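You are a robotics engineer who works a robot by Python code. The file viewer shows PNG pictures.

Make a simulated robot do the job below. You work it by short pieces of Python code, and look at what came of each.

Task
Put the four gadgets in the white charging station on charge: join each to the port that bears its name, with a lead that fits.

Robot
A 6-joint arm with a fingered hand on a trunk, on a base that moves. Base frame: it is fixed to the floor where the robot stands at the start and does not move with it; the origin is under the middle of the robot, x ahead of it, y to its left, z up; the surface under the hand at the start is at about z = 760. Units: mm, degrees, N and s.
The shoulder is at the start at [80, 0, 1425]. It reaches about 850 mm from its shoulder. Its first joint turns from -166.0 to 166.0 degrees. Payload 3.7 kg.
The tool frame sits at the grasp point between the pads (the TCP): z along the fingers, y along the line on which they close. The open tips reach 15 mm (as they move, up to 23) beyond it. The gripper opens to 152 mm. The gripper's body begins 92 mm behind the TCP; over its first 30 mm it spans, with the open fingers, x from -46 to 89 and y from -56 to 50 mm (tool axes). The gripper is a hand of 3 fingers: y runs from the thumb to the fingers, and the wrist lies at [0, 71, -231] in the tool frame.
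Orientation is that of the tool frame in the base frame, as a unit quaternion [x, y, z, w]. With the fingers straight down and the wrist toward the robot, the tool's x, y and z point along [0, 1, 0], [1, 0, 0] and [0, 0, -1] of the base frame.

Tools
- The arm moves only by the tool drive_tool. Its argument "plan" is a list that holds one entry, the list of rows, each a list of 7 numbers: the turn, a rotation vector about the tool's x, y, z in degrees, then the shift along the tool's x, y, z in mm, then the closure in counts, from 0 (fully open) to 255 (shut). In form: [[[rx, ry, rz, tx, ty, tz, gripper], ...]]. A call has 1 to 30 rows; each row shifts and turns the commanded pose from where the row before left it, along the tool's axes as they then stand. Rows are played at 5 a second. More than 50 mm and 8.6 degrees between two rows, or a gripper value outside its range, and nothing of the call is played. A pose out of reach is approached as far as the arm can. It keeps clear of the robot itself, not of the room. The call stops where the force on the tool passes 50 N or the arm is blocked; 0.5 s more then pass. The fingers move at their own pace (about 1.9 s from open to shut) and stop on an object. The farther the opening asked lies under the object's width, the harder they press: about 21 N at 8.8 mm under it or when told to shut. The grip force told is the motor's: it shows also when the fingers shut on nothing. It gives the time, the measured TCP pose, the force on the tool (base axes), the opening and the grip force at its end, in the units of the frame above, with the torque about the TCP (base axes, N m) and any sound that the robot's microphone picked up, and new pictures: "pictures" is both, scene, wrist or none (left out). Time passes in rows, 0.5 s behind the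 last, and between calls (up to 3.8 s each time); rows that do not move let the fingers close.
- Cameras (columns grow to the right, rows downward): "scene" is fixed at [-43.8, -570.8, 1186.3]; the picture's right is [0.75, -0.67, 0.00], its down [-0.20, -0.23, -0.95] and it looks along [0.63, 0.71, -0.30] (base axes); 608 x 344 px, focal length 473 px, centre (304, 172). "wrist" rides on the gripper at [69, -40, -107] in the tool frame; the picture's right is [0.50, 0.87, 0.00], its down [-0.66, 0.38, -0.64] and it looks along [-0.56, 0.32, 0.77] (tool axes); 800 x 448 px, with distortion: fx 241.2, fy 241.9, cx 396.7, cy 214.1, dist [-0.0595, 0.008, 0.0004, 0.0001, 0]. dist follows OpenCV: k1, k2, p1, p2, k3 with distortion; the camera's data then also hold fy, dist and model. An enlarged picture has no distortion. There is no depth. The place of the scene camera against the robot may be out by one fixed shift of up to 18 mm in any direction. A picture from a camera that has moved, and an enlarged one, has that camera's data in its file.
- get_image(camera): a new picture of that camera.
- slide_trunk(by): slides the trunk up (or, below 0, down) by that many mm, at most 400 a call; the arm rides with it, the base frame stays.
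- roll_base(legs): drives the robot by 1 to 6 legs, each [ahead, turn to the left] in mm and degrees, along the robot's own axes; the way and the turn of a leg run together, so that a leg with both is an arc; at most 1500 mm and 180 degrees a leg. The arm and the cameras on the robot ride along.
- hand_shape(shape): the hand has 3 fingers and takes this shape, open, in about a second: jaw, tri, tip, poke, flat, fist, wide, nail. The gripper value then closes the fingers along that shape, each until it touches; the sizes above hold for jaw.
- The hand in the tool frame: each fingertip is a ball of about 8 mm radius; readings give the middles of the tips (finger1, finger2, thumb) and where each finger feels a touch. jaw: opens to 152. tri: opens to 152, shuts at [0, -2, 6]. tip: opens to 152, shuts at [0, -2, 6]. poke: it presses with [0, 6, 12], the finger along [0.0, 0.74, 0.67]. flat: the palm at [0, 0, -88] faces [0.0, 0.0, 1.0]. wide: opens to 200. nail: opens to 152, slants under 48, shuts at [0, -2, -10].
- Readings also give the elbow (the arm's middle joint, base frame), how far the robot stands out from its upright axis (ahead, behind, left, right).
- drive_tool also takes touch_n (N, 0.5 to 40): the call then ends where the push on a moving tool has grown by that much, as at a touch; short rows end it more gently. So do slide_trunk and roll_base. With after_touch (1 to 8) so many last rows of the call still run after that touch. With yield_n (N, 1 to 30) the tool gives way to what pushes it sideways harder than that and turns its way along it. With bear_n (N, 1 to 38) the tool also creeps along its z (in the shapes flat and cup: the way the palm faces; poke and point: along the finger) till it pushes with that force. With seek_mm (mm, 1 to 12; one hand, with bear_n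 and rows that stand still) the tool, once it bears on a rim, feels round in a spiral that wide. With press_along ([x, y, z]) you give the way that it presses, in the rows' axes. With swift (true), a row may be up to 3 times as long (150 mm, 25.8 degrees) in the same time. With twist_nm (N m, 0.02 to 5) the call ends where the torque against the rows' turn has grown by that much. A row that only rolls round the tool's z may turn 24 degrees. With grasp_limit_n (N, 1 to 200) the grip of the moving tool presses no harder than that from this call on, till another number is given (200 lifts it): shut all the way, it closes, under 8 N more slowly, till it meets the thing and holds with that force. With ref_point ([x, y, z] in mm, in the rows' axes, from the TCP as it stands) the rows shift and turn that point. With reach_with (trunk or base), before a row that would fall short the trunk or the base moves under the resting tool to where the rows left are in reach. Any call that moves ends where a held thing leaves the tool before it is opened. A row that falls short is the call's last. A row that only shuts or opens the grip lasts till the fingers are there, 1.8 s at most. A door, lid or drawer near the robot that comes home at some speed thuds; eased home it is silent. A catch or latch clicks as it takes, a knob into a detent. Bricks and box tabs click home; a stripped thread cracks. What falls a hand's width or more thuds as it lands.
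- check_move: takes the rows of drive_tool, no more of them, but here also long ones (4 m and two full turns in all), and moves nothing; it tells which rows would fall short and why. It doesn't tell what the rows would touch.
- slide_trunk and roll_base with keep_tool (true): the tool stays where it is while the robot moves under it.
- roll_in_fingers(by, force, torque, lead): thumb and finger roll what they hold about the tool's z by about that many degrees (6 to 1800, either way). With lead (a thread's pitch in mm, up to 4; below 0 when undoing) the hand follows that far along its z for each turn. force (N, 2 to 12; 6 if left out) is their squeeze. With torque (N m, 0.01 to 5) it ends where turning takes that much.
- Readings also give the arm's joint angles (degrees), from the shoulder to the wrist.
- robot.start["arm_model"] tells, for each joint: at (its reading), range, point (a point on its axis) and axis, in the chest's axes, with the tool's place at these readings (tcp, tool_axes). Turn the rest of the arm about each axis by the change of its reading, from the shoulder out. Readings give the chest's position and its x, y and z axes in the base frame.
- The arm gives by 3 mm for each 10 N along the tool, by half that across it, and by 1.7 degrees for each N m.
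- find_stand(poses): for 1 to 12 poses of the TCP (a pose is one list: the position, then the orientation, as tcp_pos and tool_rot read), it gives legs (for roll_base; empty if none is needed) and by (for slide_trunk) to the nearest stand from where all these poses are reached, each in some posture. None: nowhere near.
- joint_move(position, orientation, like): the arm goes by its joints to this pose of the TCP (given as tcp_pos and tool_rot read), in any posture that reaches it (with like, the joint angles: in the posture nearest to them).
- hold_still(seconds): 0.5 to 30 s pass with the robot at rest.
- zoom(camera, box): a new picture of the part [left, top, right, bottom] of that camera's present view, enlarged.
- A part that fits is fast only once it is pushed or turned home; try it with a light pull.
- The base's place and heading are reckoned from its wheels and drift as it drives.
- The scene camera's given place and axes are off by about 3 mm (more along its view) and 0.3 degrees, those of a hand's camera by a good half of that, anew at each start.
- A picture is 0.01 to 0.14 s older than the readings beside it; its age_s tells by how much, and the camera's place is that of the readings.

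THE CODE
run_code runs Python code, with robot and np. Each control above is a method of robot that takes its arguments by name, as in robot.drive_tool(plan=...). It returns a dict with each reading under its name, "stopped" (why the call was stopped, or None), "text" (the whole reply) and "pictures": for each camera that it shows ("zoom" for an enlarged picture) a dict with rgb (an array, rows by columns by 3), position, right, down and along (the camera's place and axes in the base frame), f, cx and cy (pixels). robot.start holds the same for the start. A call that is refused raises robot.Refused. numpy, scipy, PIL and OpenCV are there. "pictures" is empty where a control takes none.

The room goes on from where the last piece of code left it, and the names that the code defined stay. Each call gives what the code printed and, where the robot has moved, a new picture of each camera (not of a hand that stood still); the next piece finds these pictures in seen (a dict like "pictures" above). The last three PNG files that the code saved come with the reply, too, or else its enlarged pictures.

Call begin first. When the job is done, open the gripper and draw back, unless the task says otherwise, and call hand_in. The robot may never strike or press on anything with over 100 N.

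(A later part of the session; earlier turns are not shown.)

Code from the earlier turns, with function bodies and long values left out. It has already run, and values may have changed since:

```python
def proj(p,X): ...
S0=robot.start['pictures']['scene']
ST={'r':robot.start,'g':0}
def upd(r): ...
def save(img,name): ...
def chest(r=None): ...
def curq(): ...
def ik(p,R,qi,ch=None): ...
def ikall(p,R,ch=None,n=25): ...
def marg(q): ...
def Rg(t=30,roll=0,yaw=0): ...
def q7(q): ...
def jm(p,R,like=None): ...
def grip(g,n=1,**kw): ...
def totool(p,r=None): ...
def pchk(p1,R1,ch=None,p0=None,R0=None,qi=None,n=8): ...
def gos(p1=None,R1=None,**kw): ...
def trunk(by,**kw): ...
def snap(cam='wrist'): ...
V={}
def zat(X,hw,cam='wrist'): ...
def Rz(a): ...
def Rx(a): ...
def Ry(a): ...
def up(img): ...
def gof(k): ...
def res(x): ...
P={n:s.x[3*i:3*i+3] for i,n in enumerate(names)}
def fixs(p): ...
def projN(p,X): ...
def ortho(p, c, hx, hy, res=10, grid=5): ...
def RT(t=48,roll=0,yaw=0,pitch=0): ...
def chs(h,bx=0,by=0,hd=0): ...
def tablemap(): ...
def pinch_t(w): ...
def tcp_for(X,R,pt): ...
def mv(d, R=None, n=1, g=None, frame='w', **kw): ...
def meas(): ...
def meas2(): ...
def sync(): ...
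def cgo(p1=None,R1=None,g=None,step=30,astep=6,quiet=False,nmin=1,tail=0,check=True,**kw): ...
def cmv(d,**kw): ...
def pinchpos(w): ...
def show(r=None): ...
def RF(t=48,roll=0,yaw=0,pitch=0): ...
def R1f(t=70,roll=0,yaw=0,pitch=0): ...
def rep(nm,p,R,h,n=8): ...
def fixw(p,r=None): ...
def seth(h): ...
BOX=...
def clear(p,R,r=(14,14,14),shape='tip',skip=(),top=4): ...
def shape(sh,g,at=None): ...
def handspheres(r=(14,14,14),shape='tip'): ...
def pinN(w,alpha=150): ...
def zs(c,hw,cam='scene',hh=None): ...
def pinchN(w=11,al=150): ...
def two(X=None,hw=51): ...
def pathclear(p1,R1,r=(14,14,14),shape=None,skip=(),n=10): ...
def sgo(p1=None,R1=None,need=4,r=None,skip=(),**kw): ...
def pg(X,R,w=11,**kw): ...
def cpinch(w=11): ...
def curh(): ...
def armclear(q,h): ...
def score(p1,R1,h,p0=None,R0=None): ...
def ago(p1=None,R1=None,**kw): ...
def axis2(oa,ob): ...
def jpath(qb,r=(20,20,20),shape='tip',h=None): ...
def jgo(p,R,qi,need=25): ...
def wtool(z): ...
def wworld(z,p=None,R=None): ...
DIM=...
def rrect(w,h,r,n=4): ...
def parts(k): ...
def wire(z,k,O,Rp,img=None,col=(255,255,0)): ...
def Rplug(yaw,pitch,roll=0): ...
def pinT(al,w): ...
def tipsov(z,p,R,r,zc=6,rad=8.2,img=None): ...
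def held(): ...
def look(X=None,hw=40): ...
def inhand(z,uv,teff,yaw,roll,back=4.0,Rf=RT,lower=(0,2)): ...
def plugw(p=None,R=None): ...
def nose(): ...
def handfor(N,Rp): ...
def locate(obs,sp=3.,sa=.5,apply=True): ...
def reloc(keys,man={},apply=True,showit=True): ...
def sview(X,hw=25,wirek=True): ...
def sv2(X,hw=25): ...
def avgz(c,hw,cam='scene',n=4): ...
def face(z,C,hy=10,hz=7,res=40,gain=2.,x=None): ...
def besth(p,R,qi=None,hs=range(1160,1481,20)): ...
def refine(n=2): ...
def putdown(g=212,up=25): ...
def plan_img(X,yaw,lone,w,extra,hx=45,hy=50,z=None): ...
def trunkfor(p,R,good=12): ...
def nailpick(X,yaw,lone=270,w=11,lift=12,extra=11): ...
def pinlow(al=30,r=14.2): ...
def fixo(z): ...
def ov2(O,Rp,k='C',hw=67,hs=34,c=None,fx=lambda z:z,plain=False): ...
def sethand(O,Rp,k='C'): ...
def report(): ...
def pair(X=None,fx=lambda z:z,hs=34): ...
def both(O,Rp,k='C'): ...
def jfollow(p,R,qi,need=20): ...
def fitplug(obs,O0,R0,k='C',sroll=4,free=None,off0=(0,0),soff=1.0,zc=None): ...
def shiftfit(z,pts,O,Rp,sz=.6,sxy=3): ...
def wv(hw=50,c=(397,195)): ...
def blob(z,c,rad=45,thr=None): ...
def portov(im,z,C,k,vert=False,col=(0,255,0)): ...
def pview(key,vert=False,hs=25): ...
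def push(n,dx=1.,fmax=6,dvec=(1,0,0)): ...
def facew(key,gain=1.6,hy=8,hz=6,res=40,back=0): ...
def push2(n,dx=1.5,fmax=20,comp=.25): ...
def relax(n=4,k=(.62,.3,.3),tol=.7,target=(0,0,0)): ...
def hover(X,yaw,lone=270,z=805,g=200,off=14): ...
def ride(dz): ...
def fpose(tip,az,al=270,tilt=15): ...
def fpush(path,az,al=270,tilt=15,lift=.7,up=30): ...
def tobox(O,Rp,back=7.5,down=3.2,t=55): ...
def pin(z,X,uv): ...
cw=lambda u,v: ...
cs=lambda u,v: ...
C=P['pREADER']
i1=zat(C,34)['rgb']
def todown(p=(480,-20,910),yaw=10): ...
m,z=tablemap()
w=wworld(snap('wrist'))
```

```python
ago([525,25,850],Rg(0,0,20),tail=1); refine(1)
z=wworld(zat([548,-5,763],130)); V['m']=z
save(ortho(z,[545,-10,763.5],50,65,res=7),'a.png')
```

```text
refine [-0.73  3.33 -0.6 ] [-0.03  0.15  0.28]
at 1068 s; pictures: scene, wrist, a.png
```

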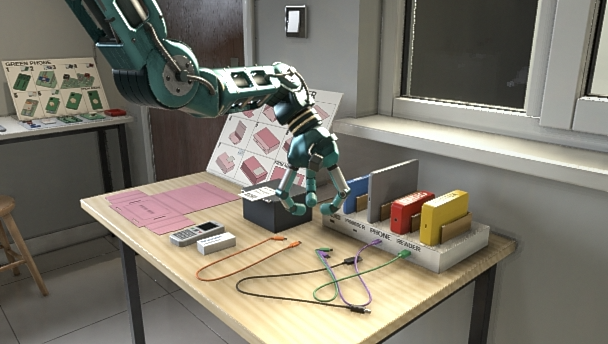

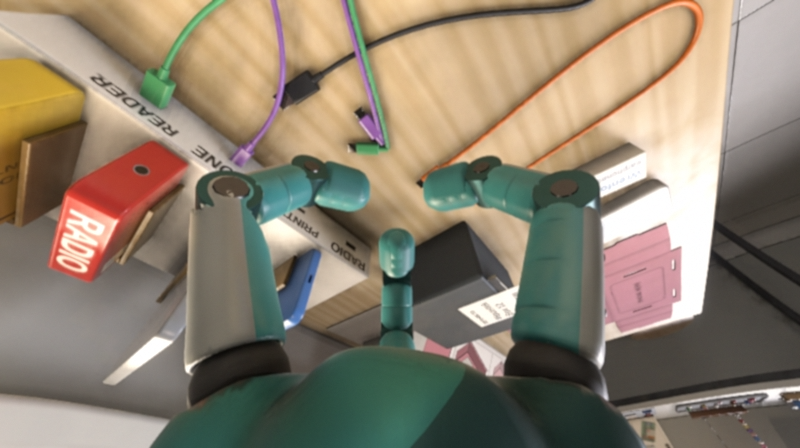

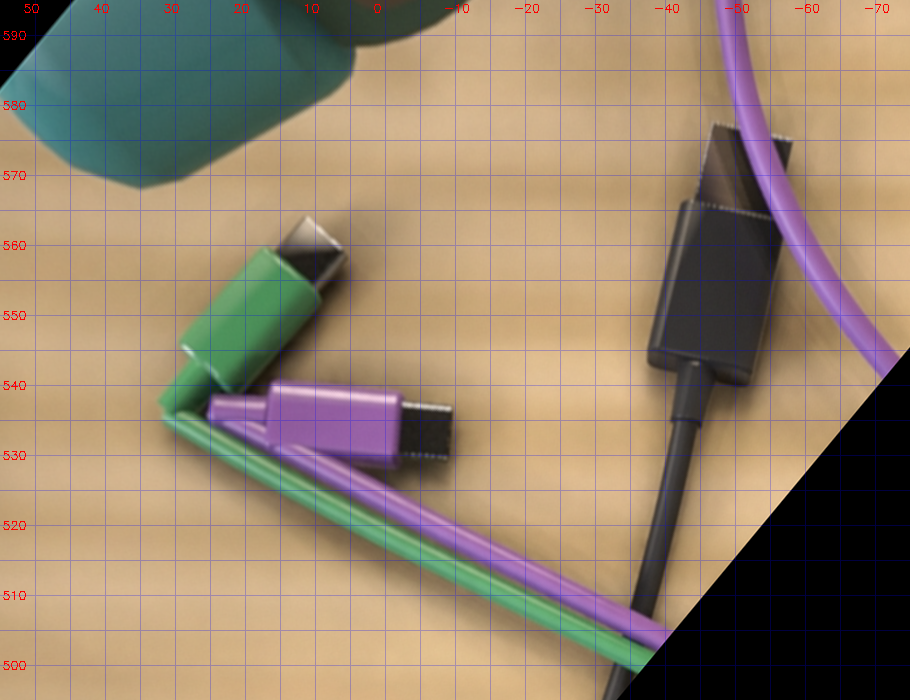

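```python
ago([525,15,868],Rg(0,0,20),tail=1); shape('tip',199)
print(fpush([(552,-5),(557,12),(564,26)],-70))
ago([535,30,868],Rg(0,0,20),tail=1); shape('nail',200)
hover([553,35],20)
z=wworld(zat([548,25,763],130)); V['m']=z
save(ortho(z,[548,25,763.5],45,50,res=9),'a.png')
```

```text
trunk -> 1381
z [543.9, 15.8, 781.5] F [0.0, 0.1, 0.0] w 33.0 gf 0.1 tips [[21.7, 12.8, 5.9], [-21.4, 12.5, 6.1], [0.2, -25.1, 6.2]] touch None stopped in row 9: the force on the tool changed by as much as was asked; the commanded pose now lies on the row's line, as far along as the tool got
table at 1.2
True
refine [ 0.43 -0.28  2.17] [ 0.21  0.15 -0.19]
at 1091 s; pictures: scene, wrist, a.png
```

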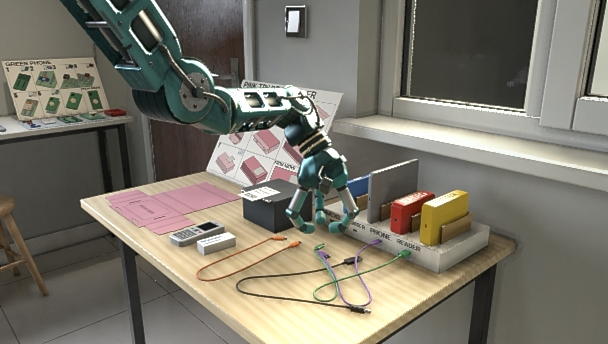

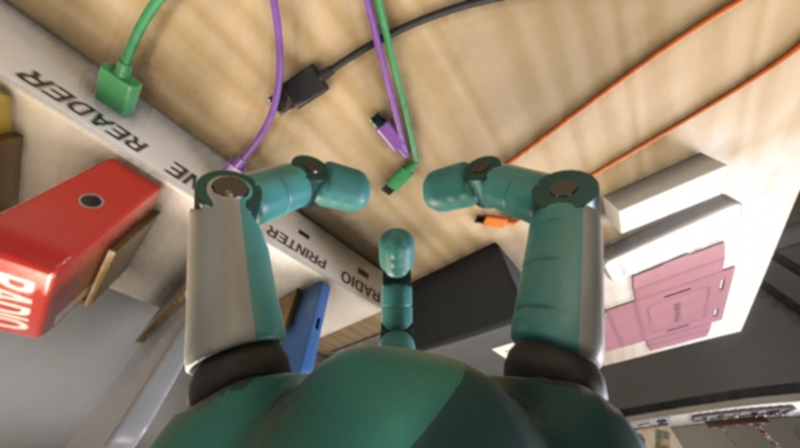

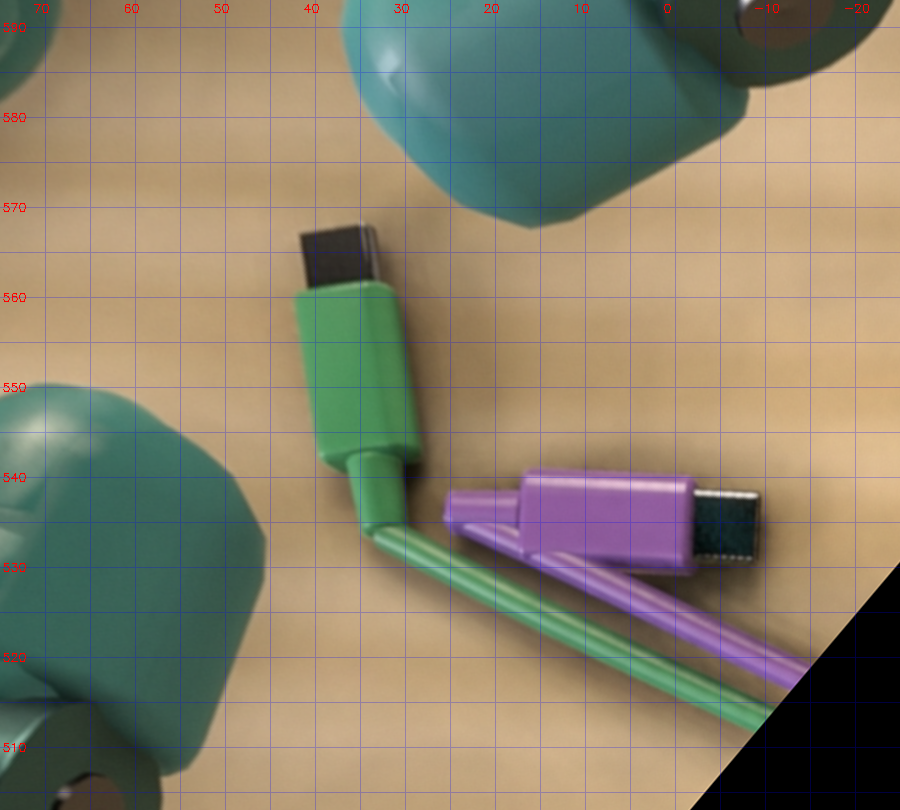

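```python
X=[551.5,35.2]
save(plan_img(X,9,270,10.5,12,z=V['m']),'a.png')
ok=nailpick(X,9,270,10.5,extra=12); print(ok)
```

```text
trunk -> 1339
z [550.3, 37.6, 757.6] F [0.6, 0.3, 0.9] w 22.2 gf 0.2 tips [[16.7, 9.6, -9.8], [-17.0, 9.8, -9.5], [0.9, -18.9, -9.6]] touch [[17.3, 9.3, -1.8], [-16.9, 10.4, -1.7], None] stopped in row 20: the force on the tool changed by as much as was asked; the commanded pose now lies on the row's line, as far along as the tool got
z [550.6, 37.7, 757.7] F [-0.28, -0.07, 2.51] w 22.3 gf 0.0 tips [[16.7, 9.6, -9.8], [-17.0, 9.8, -9.5], [0.9, -18.9, -9.6]] touch [[17.7, 10.3, -1.9], [-16.7, 10.0, -1.9], None] 
z [551.9, 39.3, 758.7] F [0.53, 0.49, 3.65] w 11.7 gf 4.4 tips [[13.1, 7.6, -10.5], [-8.9, 5.3, -8.2], [-0.1, -16.1, -9.5]] touch [None, [-8.0, 1.3, -2.4], [-0.2, -10.0, -5.9]] 
z [549.1, 39.6, 769.3] F [-0.41, 0.43, 0.33] w 9.8 gf 3.3 tips [[11.5, 6.2, -9.8], [-8.5, 5.1, -10.4], [0.2, -15.3, -9.8]] touch [[9.2, -1.2, -4.0], [-6.7, -0.8, -4.2], [0.0, -10.8, -4.2]] 
True
at 1101 s; pictures: scene, wrist, a.png, pick.png
```

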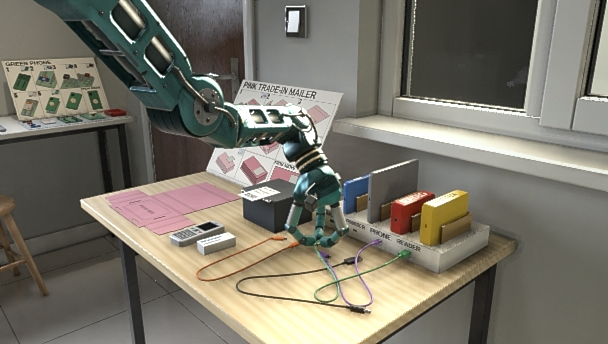

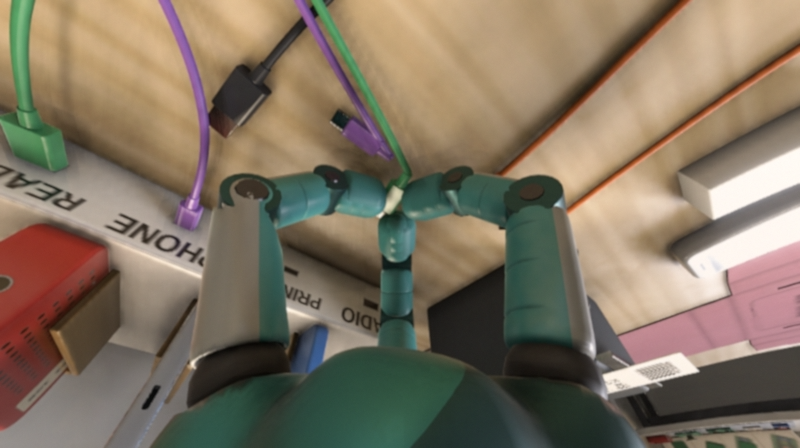

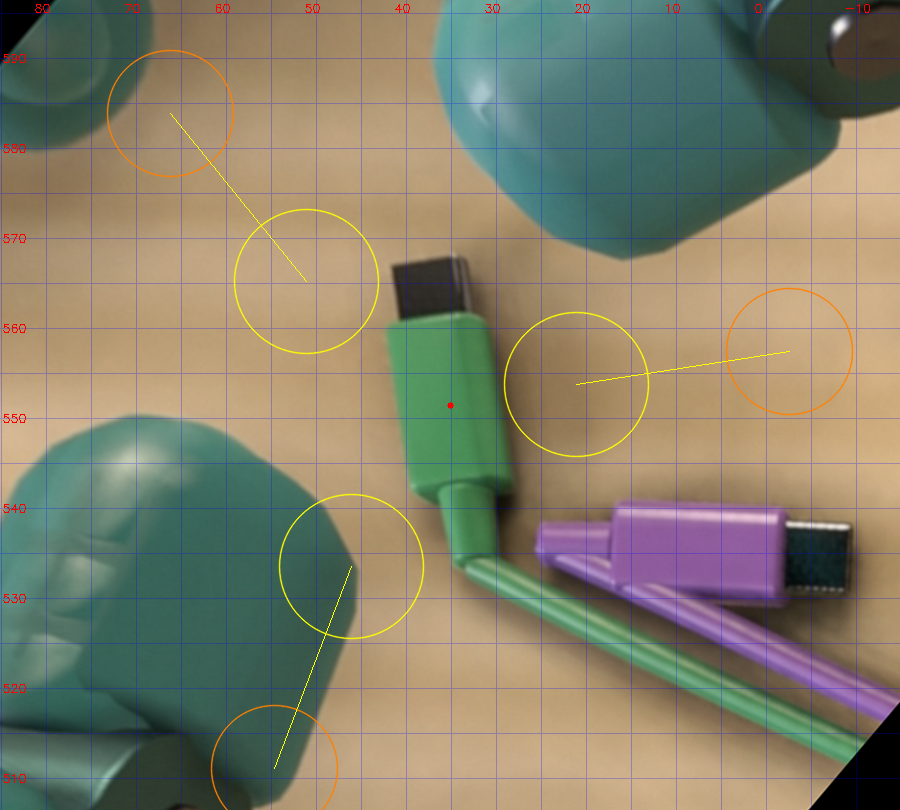

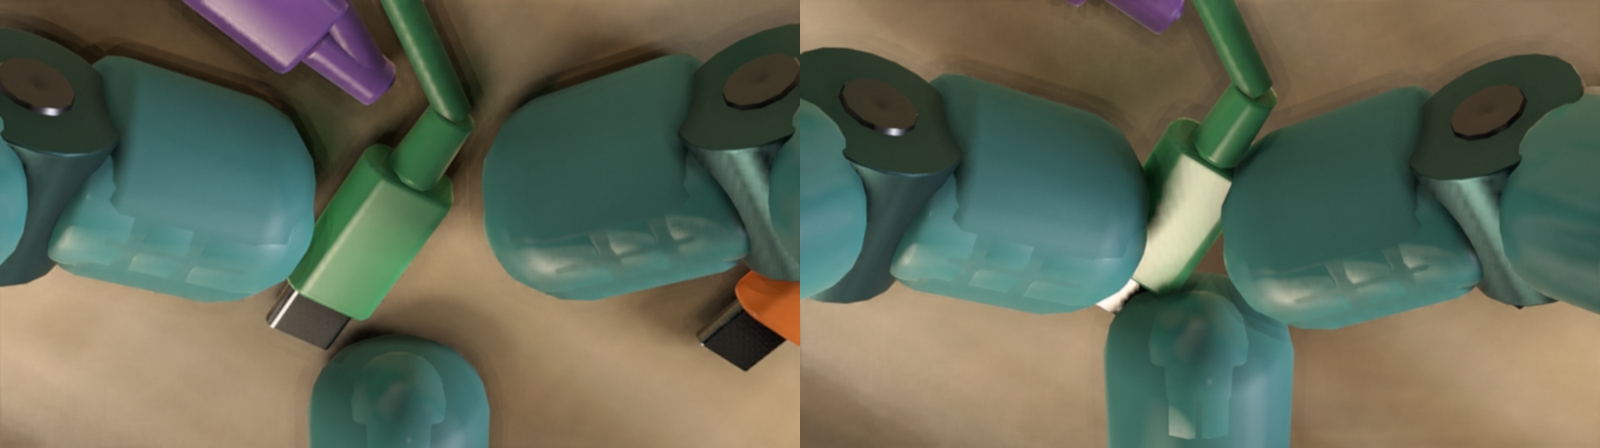

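```python
cmv([0,0,14],step=7,quiet=True,tail=1); show()
HC={'O':R1f(62).inv().apply([0,0,0]),'R':R1f(62).inv()}
# nominal in-hand pose for C: body rear 7.5 ahead and 3.2 above the low pinch point
Oh=pinlow(r=10.5)+R1f(62).inv().apply([6.5,0,3.6])
def nomhand(key,roll,k='C',yaw=0,pitch=0,depth=None):
    D=DIM[k]; Rp=Rplug(yaw,pitch,roll); R=Rp*R1f(62); O=P[key]-Rp.apply([D['L'],0,0]); return O-R.apply(Oh),R
B0=dict(BOX)
def plugbox(key,k='C',vert=False,ext=30):
    D=DIM[k]; a,b=(D['H'],D['W']) if vert else (D['W'],D['H']); c=P[key]
    return {key+'_b':([c[0]-D['L'],c[1]-a/2,c[2]-b/2],[c[0],c[1]+a/2,c[2]+b/2]),key+'_l':([c[0]-D['L']-9-ext,c[1]-2.5,c[2]-4],[c[0]-D['L'],c[1]+2.5,c[2]+2.5])}
BOX.update(plugbox('pPHONE',ext=0)); BOX.update(plugbox('pREADER','A',ext=0))
for key,roll,k in (('pPRINTER',0,'C'),('pRADIO',0,'A'),('blue',90,'C'),('blue',-90,'C'),('grey',90,'C'),('grey',-90,'C'),('red',0,'B'),('yellow',90,'C'),('yellow',-90,'C')):
    p,R=nomhand(key,roll,k)
    bs=max(besth(p,R,qi) for qi in ([27,15,61,47,-73,2],[0,15,80,-40,-95,-105],[10,10,60,60,-60,90],[10,10,60,0,-60,-90],[-10,10,60,-60,-60,90]))
    print(key,roll,p.round(),'tool z',R.apply([0,0,1]).round(2),bs,clear(p,R,(10,10,10),'tip',top=3))
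```

```text
z [551.1, 38.2, 783.3] F [-0.1, 0.2, 0.2] w 10.5 gf 3.6 tips [[11.5, 6.2, -9.8], [-8.5, 5.1, -10.4], [0.2, -15.3, -9.8]] touch [[10.0, -0.1, -5.3], [-7.7, -0.9, -4.2], [0.2, -10.4, -5.4]] 
pPRINTER 0 [609.  17. 785.] tool z [ 0.88 -0.   -0.47] (56.3, 1320, [7.0, 9.0, 74.0, 46.0, -59.0, 17.0]) [(6.1, 'table', 'f21'), (6.1, 'table', 'th1'), (6.5, 'station', 'f10')]
pRADIO 0 [605.  83. 785.] tool z [ 0.88 -0.   -0.47] (60.2, 1300, [-4.0, 7.0, 81.0, 40.0, -55.0, 31.0]) [(6.0, 'table', 'f21'), (6.0, 'table', 'th1'), (6.2, 'box', 'th2')]
blue 90 [611.  47. 840.] tool z [ 0.88  0.47 -0.  ] (-6.2, 1280, [15.0, 30.0, 13.0, 130.0, -99.0, 2.0]) [(-29.5, 'table', 'wrist'), (7.3, 'blue', 'f10'), (14.0, 'blue', 'f20')]
blue -90 [611.  54. 840.] tool z [ 0.88 -0.47  0.  ] (39.7, 1300, [-29.0, 19.0, 59.0, -58.0, -75.0, 58.0]) [(-22.1, 'box', 'cam'), (-12.0, 'box', 'f1base'), (-11.8, 'table', 'cam')]
grey 90 [612. -18. 858.] tool z [ 0.88  0.47 -0.  ] (-5.9, 1280, [25.0, 32.0, 13.0, 124.0, -103.0, 8.0]) [(-11.6, 'table', 'wrist'), (6.4, 'grey', 'f10'), (12.9, 'grey', 'f20')]
grey -90 [612. -12. 858.] tool z [ 0.88 -0.47  0.  ] (46.0, 1320, [-20.0, 14.0, 67.0, -57.0, -69.0, 51.0]) [(6.0, 'table', 'cam'), (6.4, 'grey', 'f10'), (12.9, 'grey', 'f20')]
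red 0 [608. -81. 839.] tool z [ 0.88 -0.   -0.47] (47.1, 1380, [23.0, 14.0, 66.0, 51.0, -68.0, 3.0]) [(10.6, 'red', 'f10'), (15.9, 'red', 'f11'), (17.7, 'red', 'f20')]
yellow 90 [ 612. -150.  843.] tool z [ 0.88  0.47 -0.  ] (8.8, 1180, [40.0, 36.0, 30.0, 121.0, -104.0, 32.0]) [(6.2, 'yellow', 'f10'), (13.2, 'yellow', 'f20'), (13.2, 'yellow', 'th0')]
yellow -90 [ 612. -143.  843.] tool z [ 0.88 -0.47  0.  ] (58.4, 1300, [1.0, 9.0, 74.0, -52.0, -54.0, 34.0]) [(-8.7, 'table', 'cam'), (6.2, 'yellow', 'f10'), (13.2, 'yellow', 'f20')]
at 1102 s; pictures: scene, wrist
```

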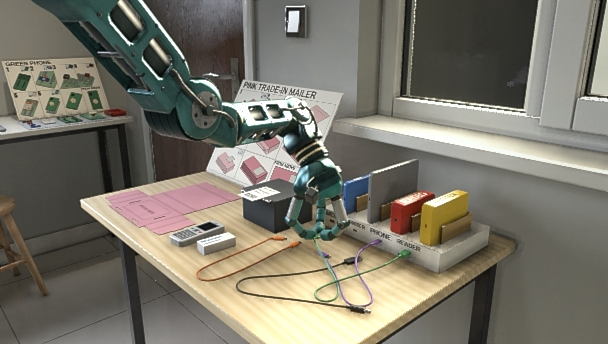

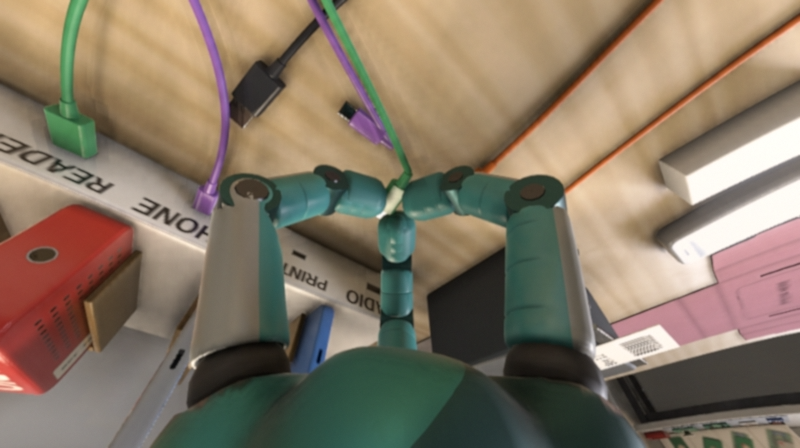

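```python
def RL(lone,t=62,roll=0,yaw=0,pitch=0): return Rz(yaw)*Ry(-pitch)*Rg(t,roll)*Rz(180-lone)
def pinl(lone,r=10.5): return pinlow(lone,r)
def nomh(X,lone,t,roll,yaw=0,pitch=0,back=6.5,down=3.6,r=10.5):
    Rp=Rplug(yaw,pitch,roll); R=Rp*RL(lone,t); return np.array(X,float)-Rp.apply([back,0,down])-R.apply(pinl(lone,r)),R
SEEDS=[[27,15,61,47,-73,2],[0,15,80,-40,-95,-105],[10,10,60,60,-60,90],[10,10,60,0,-60,-90],[-10,10,60,-60,-60,90],[-10,10,60,-60,-60,-60],[20,10,70,60,-90,-120],[20,10,70,60,-90,120],[0,20,80,0,40,0]]
def best(p,R): return max(besth(p,R,qi,range(1160,1481,40)) for qi in SEEDS)
print(np.round(RL(30,62).as_quat(),3),np.round(R1f(62).as_quat(),3))
print([ (j['range']) for j in robot.start['arm_model']['joints']] if 'joints' in robot.start['arm_model'] else robot.start['arm_model'])
for lone in (270,150):
    for t,yaw in ((50,80),(58,80),(58,60),(58,100)):
        p,R=nomh([403,152,783.5],lone,t,0,yaw,back=7.5,r=11); print('box',lone,t,yaw,best(p,R),clear(p,R,(16,16,16),'tip',skip=('ear',),top=2))
for key in ('blue','grey','yellow'):
    for lone,roll in ((270,-90),(270,90),(150,90),(150,-90),(30,-90)):
        for t in (62,72):
            p,R=nomh(P[key]-[18,0,0],lone,t,roll); print(key,lone,roll,t,best(p,R),clear(p,R,(10,10,10),'tip',skip=(key,),top=2))
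```

```text
[0.83 0.22 0.5  0.13] [0.83 0.22 0.5  0.13]
{'at': [-31.03, 77.35, 0.0, 2.29, 21.25, -113.86, 33.68], 'range': [[-164.0, 164.0], [-66.0, 124.0], [0.0, 0.0], [2.0, 147.0], [-164.0, 164.0], [-115.0, 55.0], [-172.0, 172.0]], 'point': [[79.9, -0.2, 98.3], [79.9, -0.2, 0.1], [165.5, 51.3, -22.3], [371.9, 175.5, -40.4], [437.1, 214.7, -89.9], [587.1, 305.0, -121.9], [542.0, 305.0, -175.5]], 'axis': [[0.0, 0.0001, -1.0], [0.5156, -0.8569, -0.0001], [0.0, 0.0, 0.0], [0.5156, -0.8569, -0.0001], [0.8429, 0.5072, -0.1796], [0.4247, -0.8321, -0.3567], [-0.6431, 0.0, -0.7657]], 'slides': [False, False, False, False, False, False, False], 'tcp': [516.2, 305.0, -352.5], 'tool_axes': [[0.0, 1.0, 0.0], [1.0, 0.0, -0.0005], [-0.0005, 0.0, -1.0]]}
box 270 50 80 (20.7, 1360, [15.0, 6.0, 59.0, 88.0, -94.0, 65.0]) [(7.7, 'table', 'f10'), (7.7, 'table', 'f20')]
box 270 58 80 (20.3, 1160, [17.0, -1.0, 105.0, 100.0, -95.0, 105.0]) [(7.7, 'table', 'f10'), (7.7, 'table', 'f20')]
box 270 58 60 (28.0, 1360, [16.0, -5.0, 63.0, 104.0, -82.0, 56.0]) [(7.7, 'table', 'f10'), (7.7, 'table', 'f20')]
box 270 58 100 (4.0, 1160, [13.0, 13.0, 88.0, 103.0, -111.0, 105.0]) [(7.7, 'table', 'f10'), (7.7, 'table', 'f20')]
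box 150 50 80 (42.0, 1320, [-1.0, -11.0, 105.0, 19.0, -56.0, -129.0]) [(7.7, 'table', 'f10'), (7.7, 'table', 'th0')]
box 150 58 80 (37.8, 1280, [5.0, -11.0, 109.0, 30.0, -60.0, -133.0]) [(-3.3, 'table', 'cam'), (7.7, 'table', 'f10')]
box 150 58 60 (54.7, 1440, [-7.0, -11.0, 72.0, 12.0, -14.0, -105.0]) [(-3.3, 'table', 'cam'), (7.7, 'table', 'f10')]
box 150 58 100 (28.3, 1200, [8.0, 2.0, 113.0, 39.0, -87.0, -142.0]) [(-3.3, 'table', 'cam'), (7.7, 'table', 'f10')]
blue 270 -90 62 (18.1, 1320, [-19.0, 10.0, 53.0, 15.0, 28.0, 77.0]) [(-12.0, 'box', 'thbase'), (-3.9, 'box', 'body')]
blue 270 -90 72 (18.1, 1320, [-11.0, 7.0, 58.0, -24.0, 28.0, 111.0]) [(5.4, 'box', 'thbase'), (15.5, 'box', 'th2')]
blue 270 90 62 (18.1, 1320, [-0.0, 7.0, 58.0, 27.0, 28.0, -114.0]) [(-12.0, 'table', 'cam'), (21.5, 'grey', 'th1')]
blue 270 90 72 (18.1, 1240, [-9.0, -0.0, 85.0, -99.0, -31.0, 10.0]) [(-12.0, 'table', 'cam'), (25.9, 'station', 'f10')]
blue 150 90 62 (48.1, 1320, [15.0, 13.0, 64.0, 58.0, -63.0, -51.0]) [(21.5, 'grey', 'f21'), (26.0, 'station', 'th0')]
blue 150 90 72 (57.6, 1280, [10.0, 5.0, 83.0, 50.0, -57.0, -30.0]) [(25.9, 'station', 'th0'), (27.6, 'grey', 'f21')]
blue 150 -90 62 (-24.2, 1280, [-29.0, 32.0, 13.0, -121.0, -104.0, -10.0]) [(-43.4, 'ear', 'wrist'), (-36.6, 'phone', 'wrist')]
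blue 150 -90 72 (-7.2, 1280, [-26.0, 30.0, 13.0, -129.0, -100.0, -3.0]) [(-49.8, 'ear', 'wrist'), (-29.5, 'table', 'wrist')]
blue 30 -90 62 (36.9, 1280, [-29.0, 18.0, 65.0, -57.0, -78.0, 53.0]) [(-22.1, 'box', 'cam'), (-12.0, 'box', 'f1base')]
blue 30 -90 72 (47.5, 1320, [-26.0, 13.0, 63.0, -59.0, -64.0, 52.0]) [(-11.8, 'table', 'cam'), (-2.7, 'box', 'cam')]
grey 270 -90 62 (35.9, 1280, [-7.0, 2.0, 78.0, -27.0, 12.0, 117.0]) [(20.4, 'blue', 'th1'), (27.3, 'blue', 'th2')]
grey 270 -90 72 (35.8, 1280, [2.0, 1.0, 79.0, 112.0, -26.0, -25.0]) [(26.5, 'blue', 'th1'), (31.7, 'blue', 'th0')]
grey 270 90 62 (35.9, 1280, [12.0, 3.0, 77.0, -1.0, 11.0, -89.0]) [(5.8, 'table', 'cam'), (16.5, 'red', 'th1')]
grey 270 90 72 (35.9, 1280, [4.0, 1.0, 79.0, -119.0, -20.0, 31.0]) [(5.8, 'table', 'cam'), (22.5, 'red', 'th1')]
grey 150 90 62 (43.1, 1320, [25.0, 16.0, 63.0, 58.0, -72.0, -54.0]) [(16.5, 'red', 'f21'), (23.1, 'red', 'f20')]
grey 150 90 72 (52.8, 1320, [21.0, 9.0, 73.0, 56.0, -62.0, -43.0]) [(22.5, 'red', 'f21'), (26.4, 'red', 'f20')]
grey 150 -90 62 (-24.9, 1280, [-20.0, 31.0, 13.0, -127.0, -102.0, -6.0]) [(-16.3, 'ear', 'wrist'), (-11.6, 'table', 'wrist')]
grey 150 -90 72 (-11.6, 1320, [-16.0, 27.0, 13.0, -135.0, -96.0, 4.0]) [(-11.6, 'table', 'wrist'), (16.4, 'ear', 'wrist')]
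grey 30 -90 62 (46.0, 1320, [-20.0, 14.0, 67.0, -57.0, -69.0, 51.0]) [(6.0, 'table', 'cam'), (20.4, 'blue', 'f11')]
grey 30 -90 72 (56.3, 1320, [-16.0, 8.0, 75.0, -55.0, -59.0, 40.0]) [(6.0, 'table', 'cam'), (26.5, 'blue', 'f11')]
yellow 270 -90 62 (21.1, 1320, [18.0, 9.0, 55.0, 127.0, -39.0, -44.0]) [(16.7, 'red', 'th1'), (23.2, 'red', 'th0')]
yellow 270 -90 72 (21.1, 1320, [26.0, 12.0, 51.0, 112.0, -53.0, -35.0]) [(22.7, 'red', 'th1'), (26.5, 'red', 'th0')]
yellow 270 90 62 (21.2, 1280, [34.0, 14.0, 58.0, -52.0, 28.0, -41.0]) [(12.1, 'table', 'cam'), (28.0, 'station', 'f10')]
yellow 270 90 72 (21.2, 1320, [28.0, 13.0, 49.0, -13.0, 28.0, -79.0]) [(-2.0, 'table', 'cam'), (27.8, 'station', 'f10')]
yellow 150 90 62 (27.7, 1280, [40.0, 31.0, 44.0, 57.0, -82.0, -66.0]) [(28.0, 'station', 'th0'), (31.1, 'pREADER_b', 'th1')]
yellow 150 90 72 (38.4, 1280, [38.0, 21.0, 61.0, 57.0, -77.0, -53.0]) [(27.8, 'station', 'th0'), (29.3, 'pREADER_b', 'th1')]
yellow 150 -90 62 (-11.2, 1160, [2.0, 7.0, 83.0, 49.0, 55.0, 153.0]) [(-26.4, 'table', 'wrist'), (16.7, 'red', 'f21')]
yellow 150 -90 72 (-6.3, 1200, [6.0, 6.0, 74.0, 37.0, 54.0, 172.0]) [(-26.4, 'table', 'wrist'), (22.7, 'red', 'f21')]
yellow 30 -90 62 (58.3, 1280, [1.0, 8.0, 80.0, -50.0, -57.0, 30.0]) [(-8.7, 'table', 'cam'), (16.7, 'red', 'f11')]
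yellow 30 -90 72 (62.5, 1280, [7.0, 5.0, 84.0, -40.0, -46.0, 14.0]) [(-8.7, 'table', 'cam'), (22.7, 'red', 'f11')]
at 1102 s; pictures: none, as the robot has not moved
```

```python
for k_ in ('pPHONE_l','pREADER_l'): BOX.pop(k_,None)
save(pair(hs=22),'a.png'); show()
```

```text
z [551.1, 38.2, 783.3] F [-0.1, 0.2, 0.2] w 10.5 gf 3.6 tips [[11.5, 6.2, -9.8], [-8.5, 5.1, -10.4], [0.2, -15.3, -9.8]] touch [[10.0, -0.1, -5.3], [-7.7, -0.9, -4.2], [0.2, -10.4, -5.4]]
at 1102 s; pictures: a.png
```

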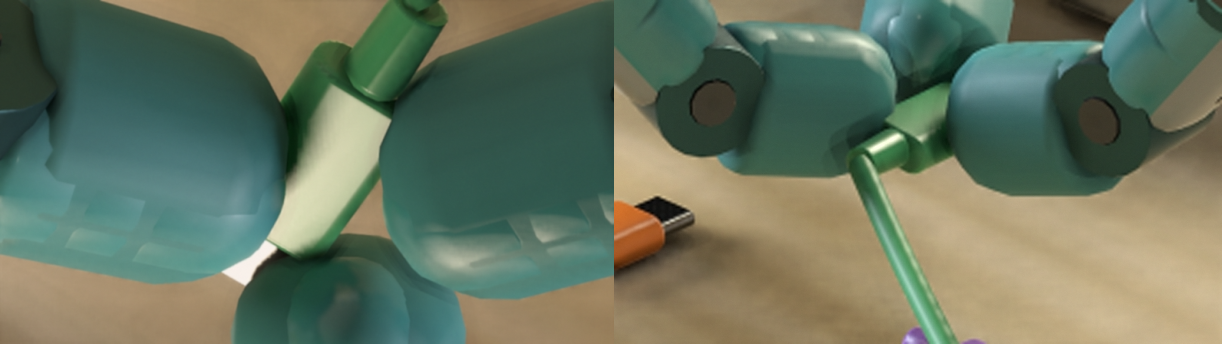

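```python
ago([510,45,776],Rg(0,0,28),step=10,astep=4); held(); show()
ago([462,68,776],Rg(0,0,50),step=10,astep=4,tail=1); held(); show()
save(pair(hs=22),'a.png')
```

```text
z [509.7, 44.7, 775.8] F [-0.4, 0.3, -0.7] w 10.1 gf 3.7 tips [[11.5, 6.2, -9.8], [-8.5, 5.1, -10.4], [0.2, -15.3, -9.8]] touch [[9.5, -1.5, -5.2], [-7.0, -1.3, -4.4], [0.4, -10.5, -3.9]] 
z [459.8, 66.8, 775.8] F [-0.1, -0.8, 0.1] w 10.0 gf 4.3 tips [[11.5, 6.2, -9.8], [-8.5, 5.1, -10.4], [0.2, -15.3, -9.8]] touch [[10.5, -0.7, -4.2], [-8.4, -1.1, -4.1], [-0.5, -10.4, -4.4]]
at 1105 s; pictures: scene, wrist, a.png
```

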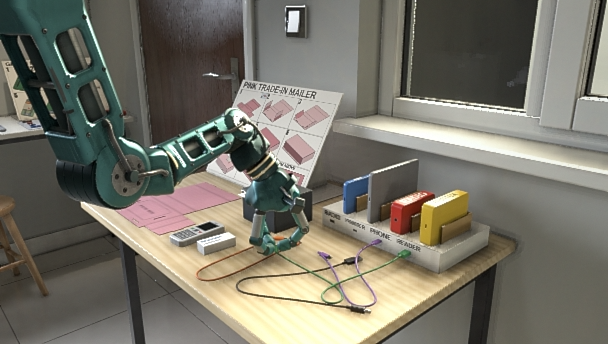

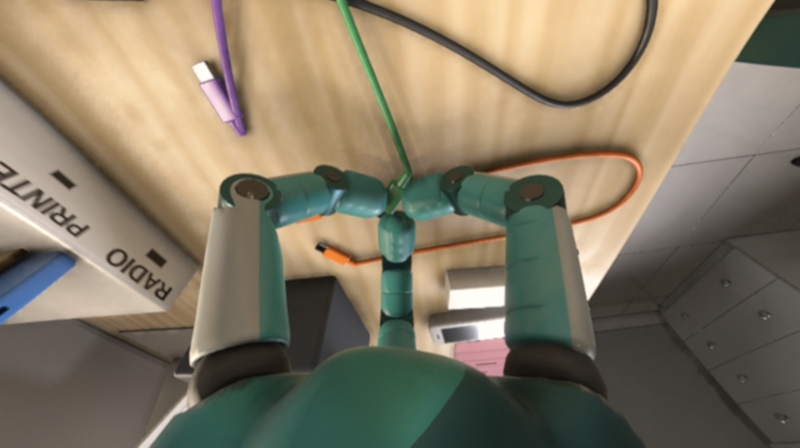

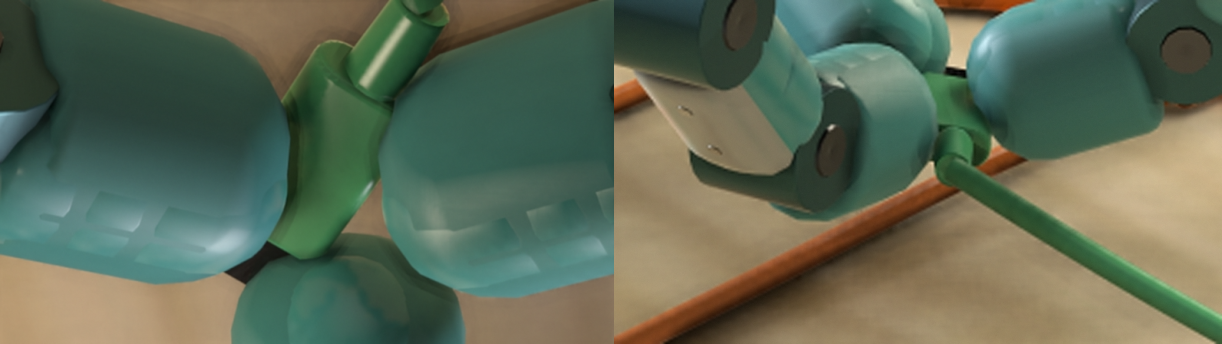

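```python
ago([440,95,790],Rg(0,0,62),step=10,astep=4); held()
ago([420,125,796],Rg(0,0,70),step=10,astep=4,tail=2); held(); show()
m,z=tablemap(); save(m,'a.png')
```

```text
z [418.2, 125.3, 794.3] F [-0.03, 0.0, 0.2] w 10.7 gf 4.8 tips [[10.8, 6.1, -10.9], [-8.5, 5.1, -10.4], [0.2, -15.3, -9.8]] touch [[9.1, -0.7, -4.4], [-7.8, -1.0, -4.9], [-1.0, -10.5, -4.0]]
at 1108 s; pictures: scene, wrist, a.png
```

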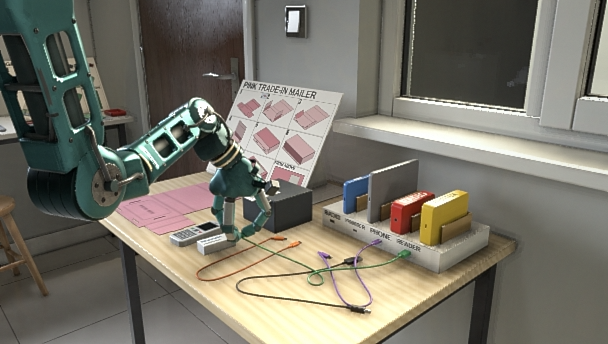

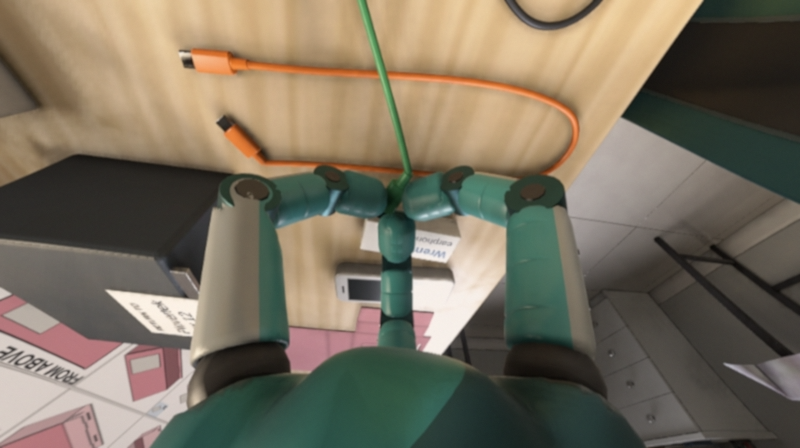

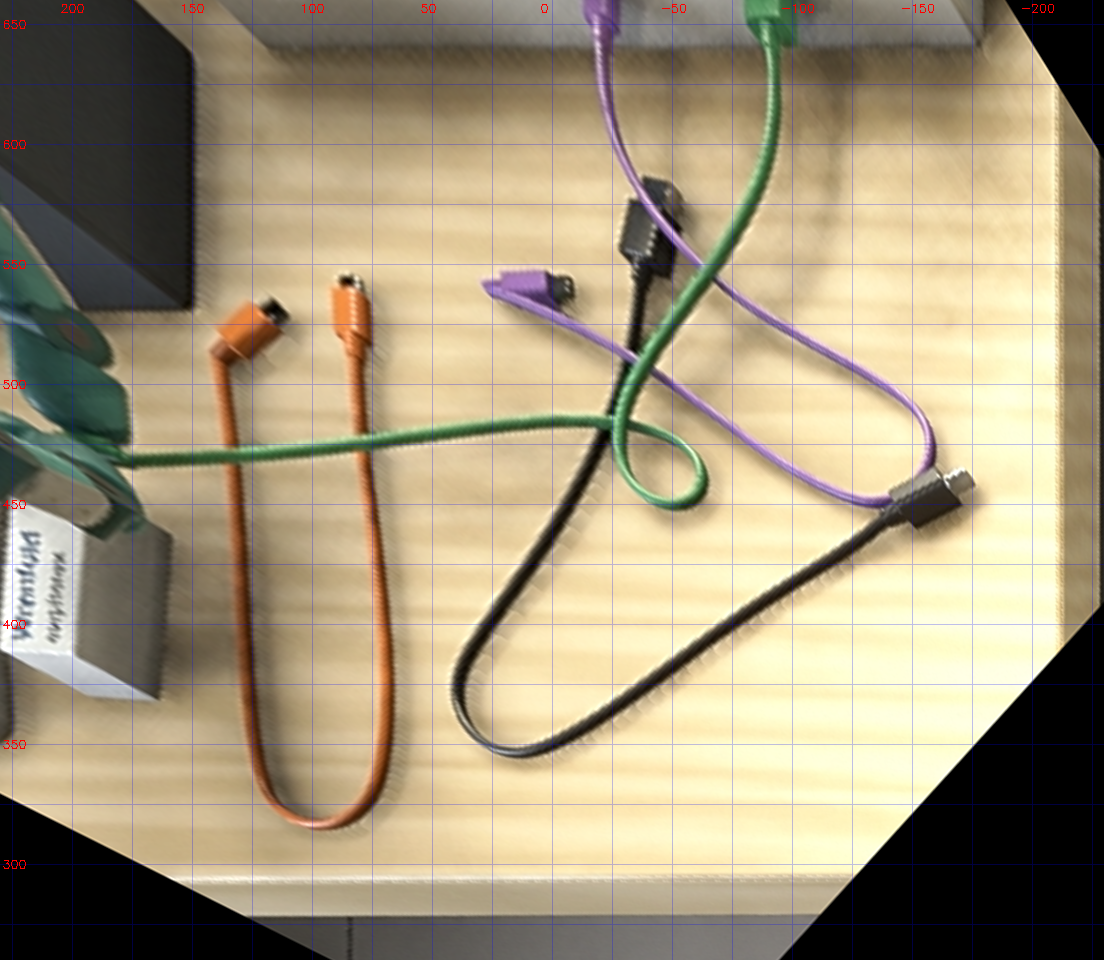

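```python
ago([410,145,798],Rg(0,0,76),step=4,astep=3,tail=4); held(); show()
i1=zs(proj(fixs(S0),np.array([470,0,770.])),70)['rgb']
ago([402,163,798],Rg(0,0,78),step=4,astep=3,tail=5); held(); show()
i2=zs(proj(fixs(S0),np.array([470,0,770.])),70)['rgb']
save(np.hstack([i1,i2]),'a.png')
```

```text
z [409.1, 144.6, 796.3] F [0.08, -0.06, 0.11] w 10.3 gf 5.5 tips [[11.9, 5.8, -10.4], [-8.5, 5.1, -10.4], [0.2, -15.3, -9.8]] touch [[10.8, -0.4, -5.4], [-7.7, -0.9, -5.2], [-0.9, -9.5, -5.0]] 
z [401.7, 164.0, 797.7] F [-0.23, -0.17, -0.19] w 10.4 gf 5.0 tips [[11.9, 5.8, -10.4], [-8.5, 5.1, -10.4], [0.2, -15.3, -9.8]] touch [[9.3, -1.1, -4.7], [-8.2, -0.9, -4.8], [-1.3, -10.1, -4.0]]
at 1113 s; pictures: scene, wrist, a.png
```

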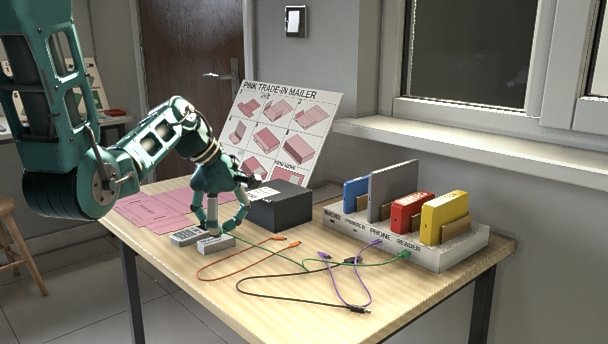

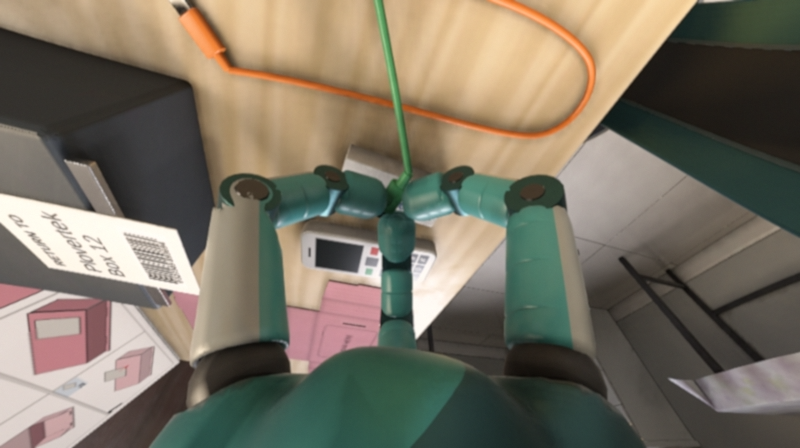

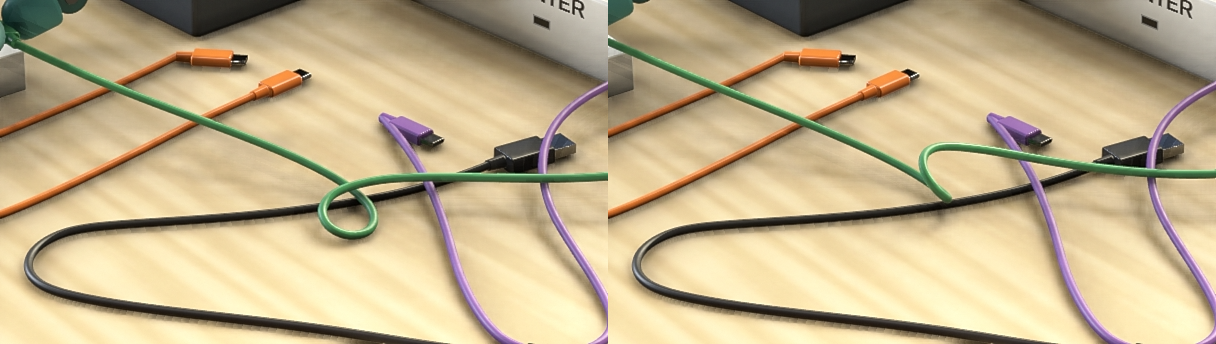

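```python
ago([396,180,808],Rg(0,0,80),step=4,astep=3,tail=3,touch_n=1.5); held(); show()
i1=zs(proj(fixs(S0),np.array([470,0,770.])),70)['rgb']
ago([388,198,812],Rg(0,0,82),step=4,astep=3,tail=5,touch_n=1.5); held(); show()
i2=zs(proj(fixs(S0),np.array([470,0,770.])),70)['rgb']
save(np.hstack([i1,i2]),'a.png')
```

```text
z [395.1, 179.6, 807.0] F [-0.05, -0.14, -0.06] w 10.4 gf 4.9 tips [[11.9, 5.8, -10.4], [-8.5, 5.1, -10.4], [0.2, -15.3, -9.8]] touch [[9.0, -0.6, -5.2], [-8.3, -1.3, -4.5], [-1.3, -9.7, -4.5]] 
z [387.2, 198.1, 811.6] F [0.03, -0.19, 0.08] w 10.4 gf 5.0 tips [[11.0, 5.7, -10.5], [-8.5, 5.1, -10.4], [0.2, -15.3, -9.8]] touch [[10.1, -0.5, -5.4], [-8.3, -1.2, -4.7], [-0.8, -10.0, -4.8]]
at 1118 s; pictures: scene, wrist, a.png
```

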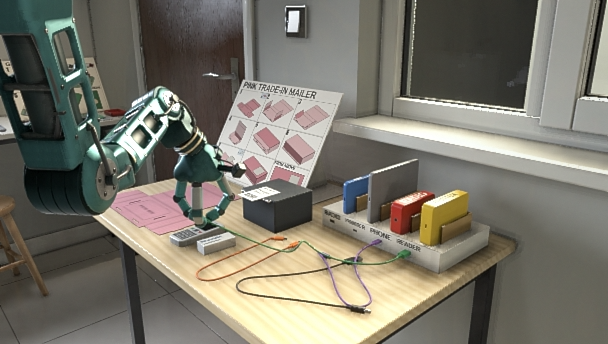

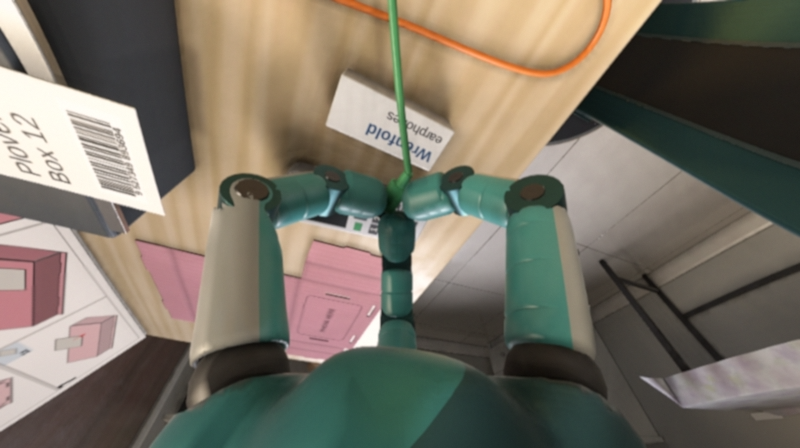

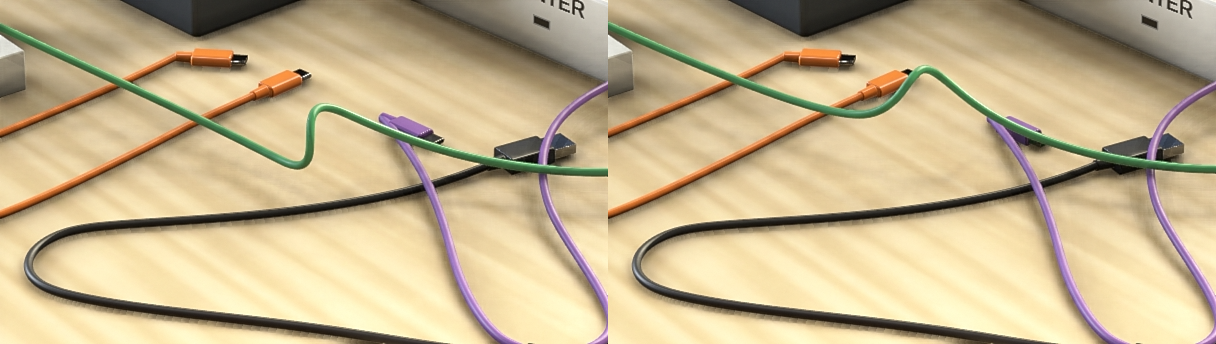

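```python
upd(robot.hold_still(seconds=4)); print(ST['r'].get('mean force'),ST['r']['wrist_force'])
i1=zs(proj(fixs(S0),np.array([480,20,780.])),95)['rgb']
ago([402,163,798],Rg(0,0,78),step=5,astep=3,tail=5); held(); upd(robot.hold_still(seconds=3)); print(ST['r'].get('mean force'),ST['r']['wrist_force'])
i2=zs(proj(fixs(S0),np.array([480,20,780.])),95)['rgb']
save(np.hstack([i1,i2]),'a.png')
```

```text
[0.09, -0.09, -0.07] [0.0, -0.1, -0.7]
[-0.06, -0.05, -0.19] [-0.1, -0.2, -0.7]
at 1128 s; pictures: scene, wrist, a.png
```

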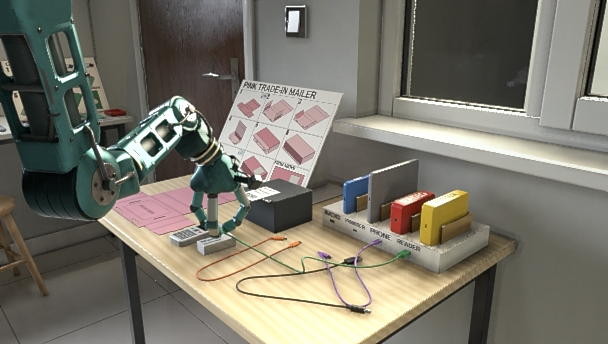

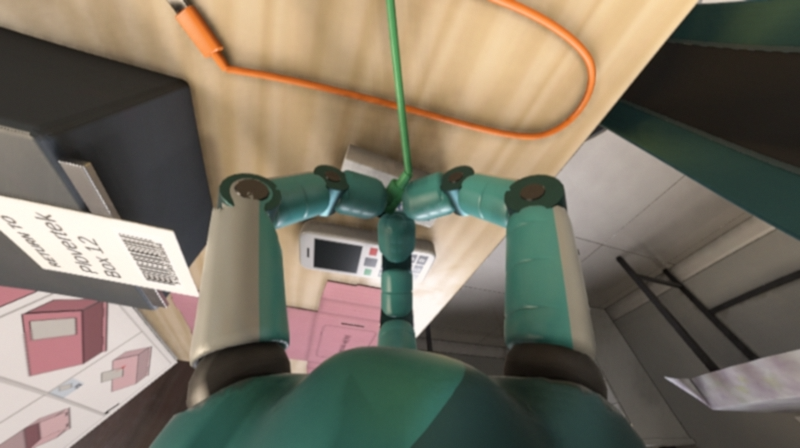

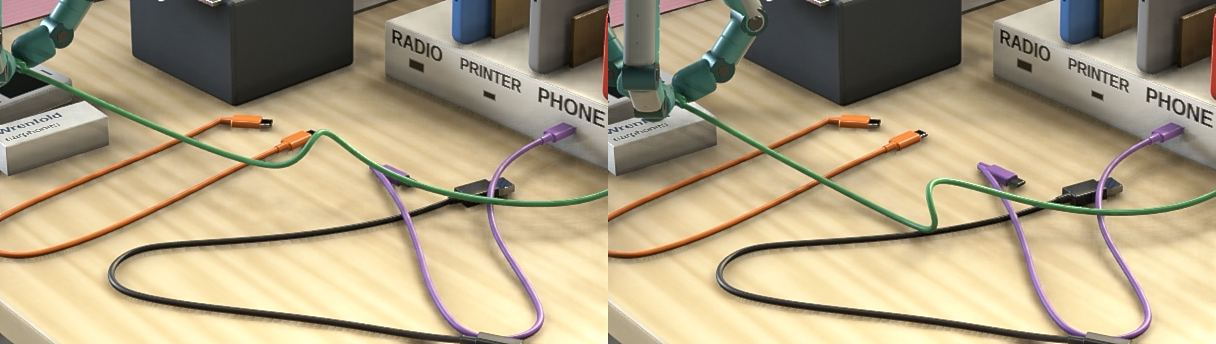

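```python
ims=[]
for p_,yw in (([392,195,812],82),([385,220,815],84),([378,242,818],86)):
    r=ago(p_,Rg(0,0,yw),step=4,astep=3,tail=6,touch_n=1.5); held(); print(r['mean force'],r['grip_width'])
    ims.append(zs(proj(fixs(S0),np.array([480,50,785.])),105)['rgb'])
save(np.vstack(ims),'a.png')
```

```text
[0.21, -0.12, -0.15] 10.4
[0.06, -0.11, 0.01] 10.4
[0.28, -0.34, -0.11] 10.5
at 1138 s; pictures: scene, wrist, a.png
```

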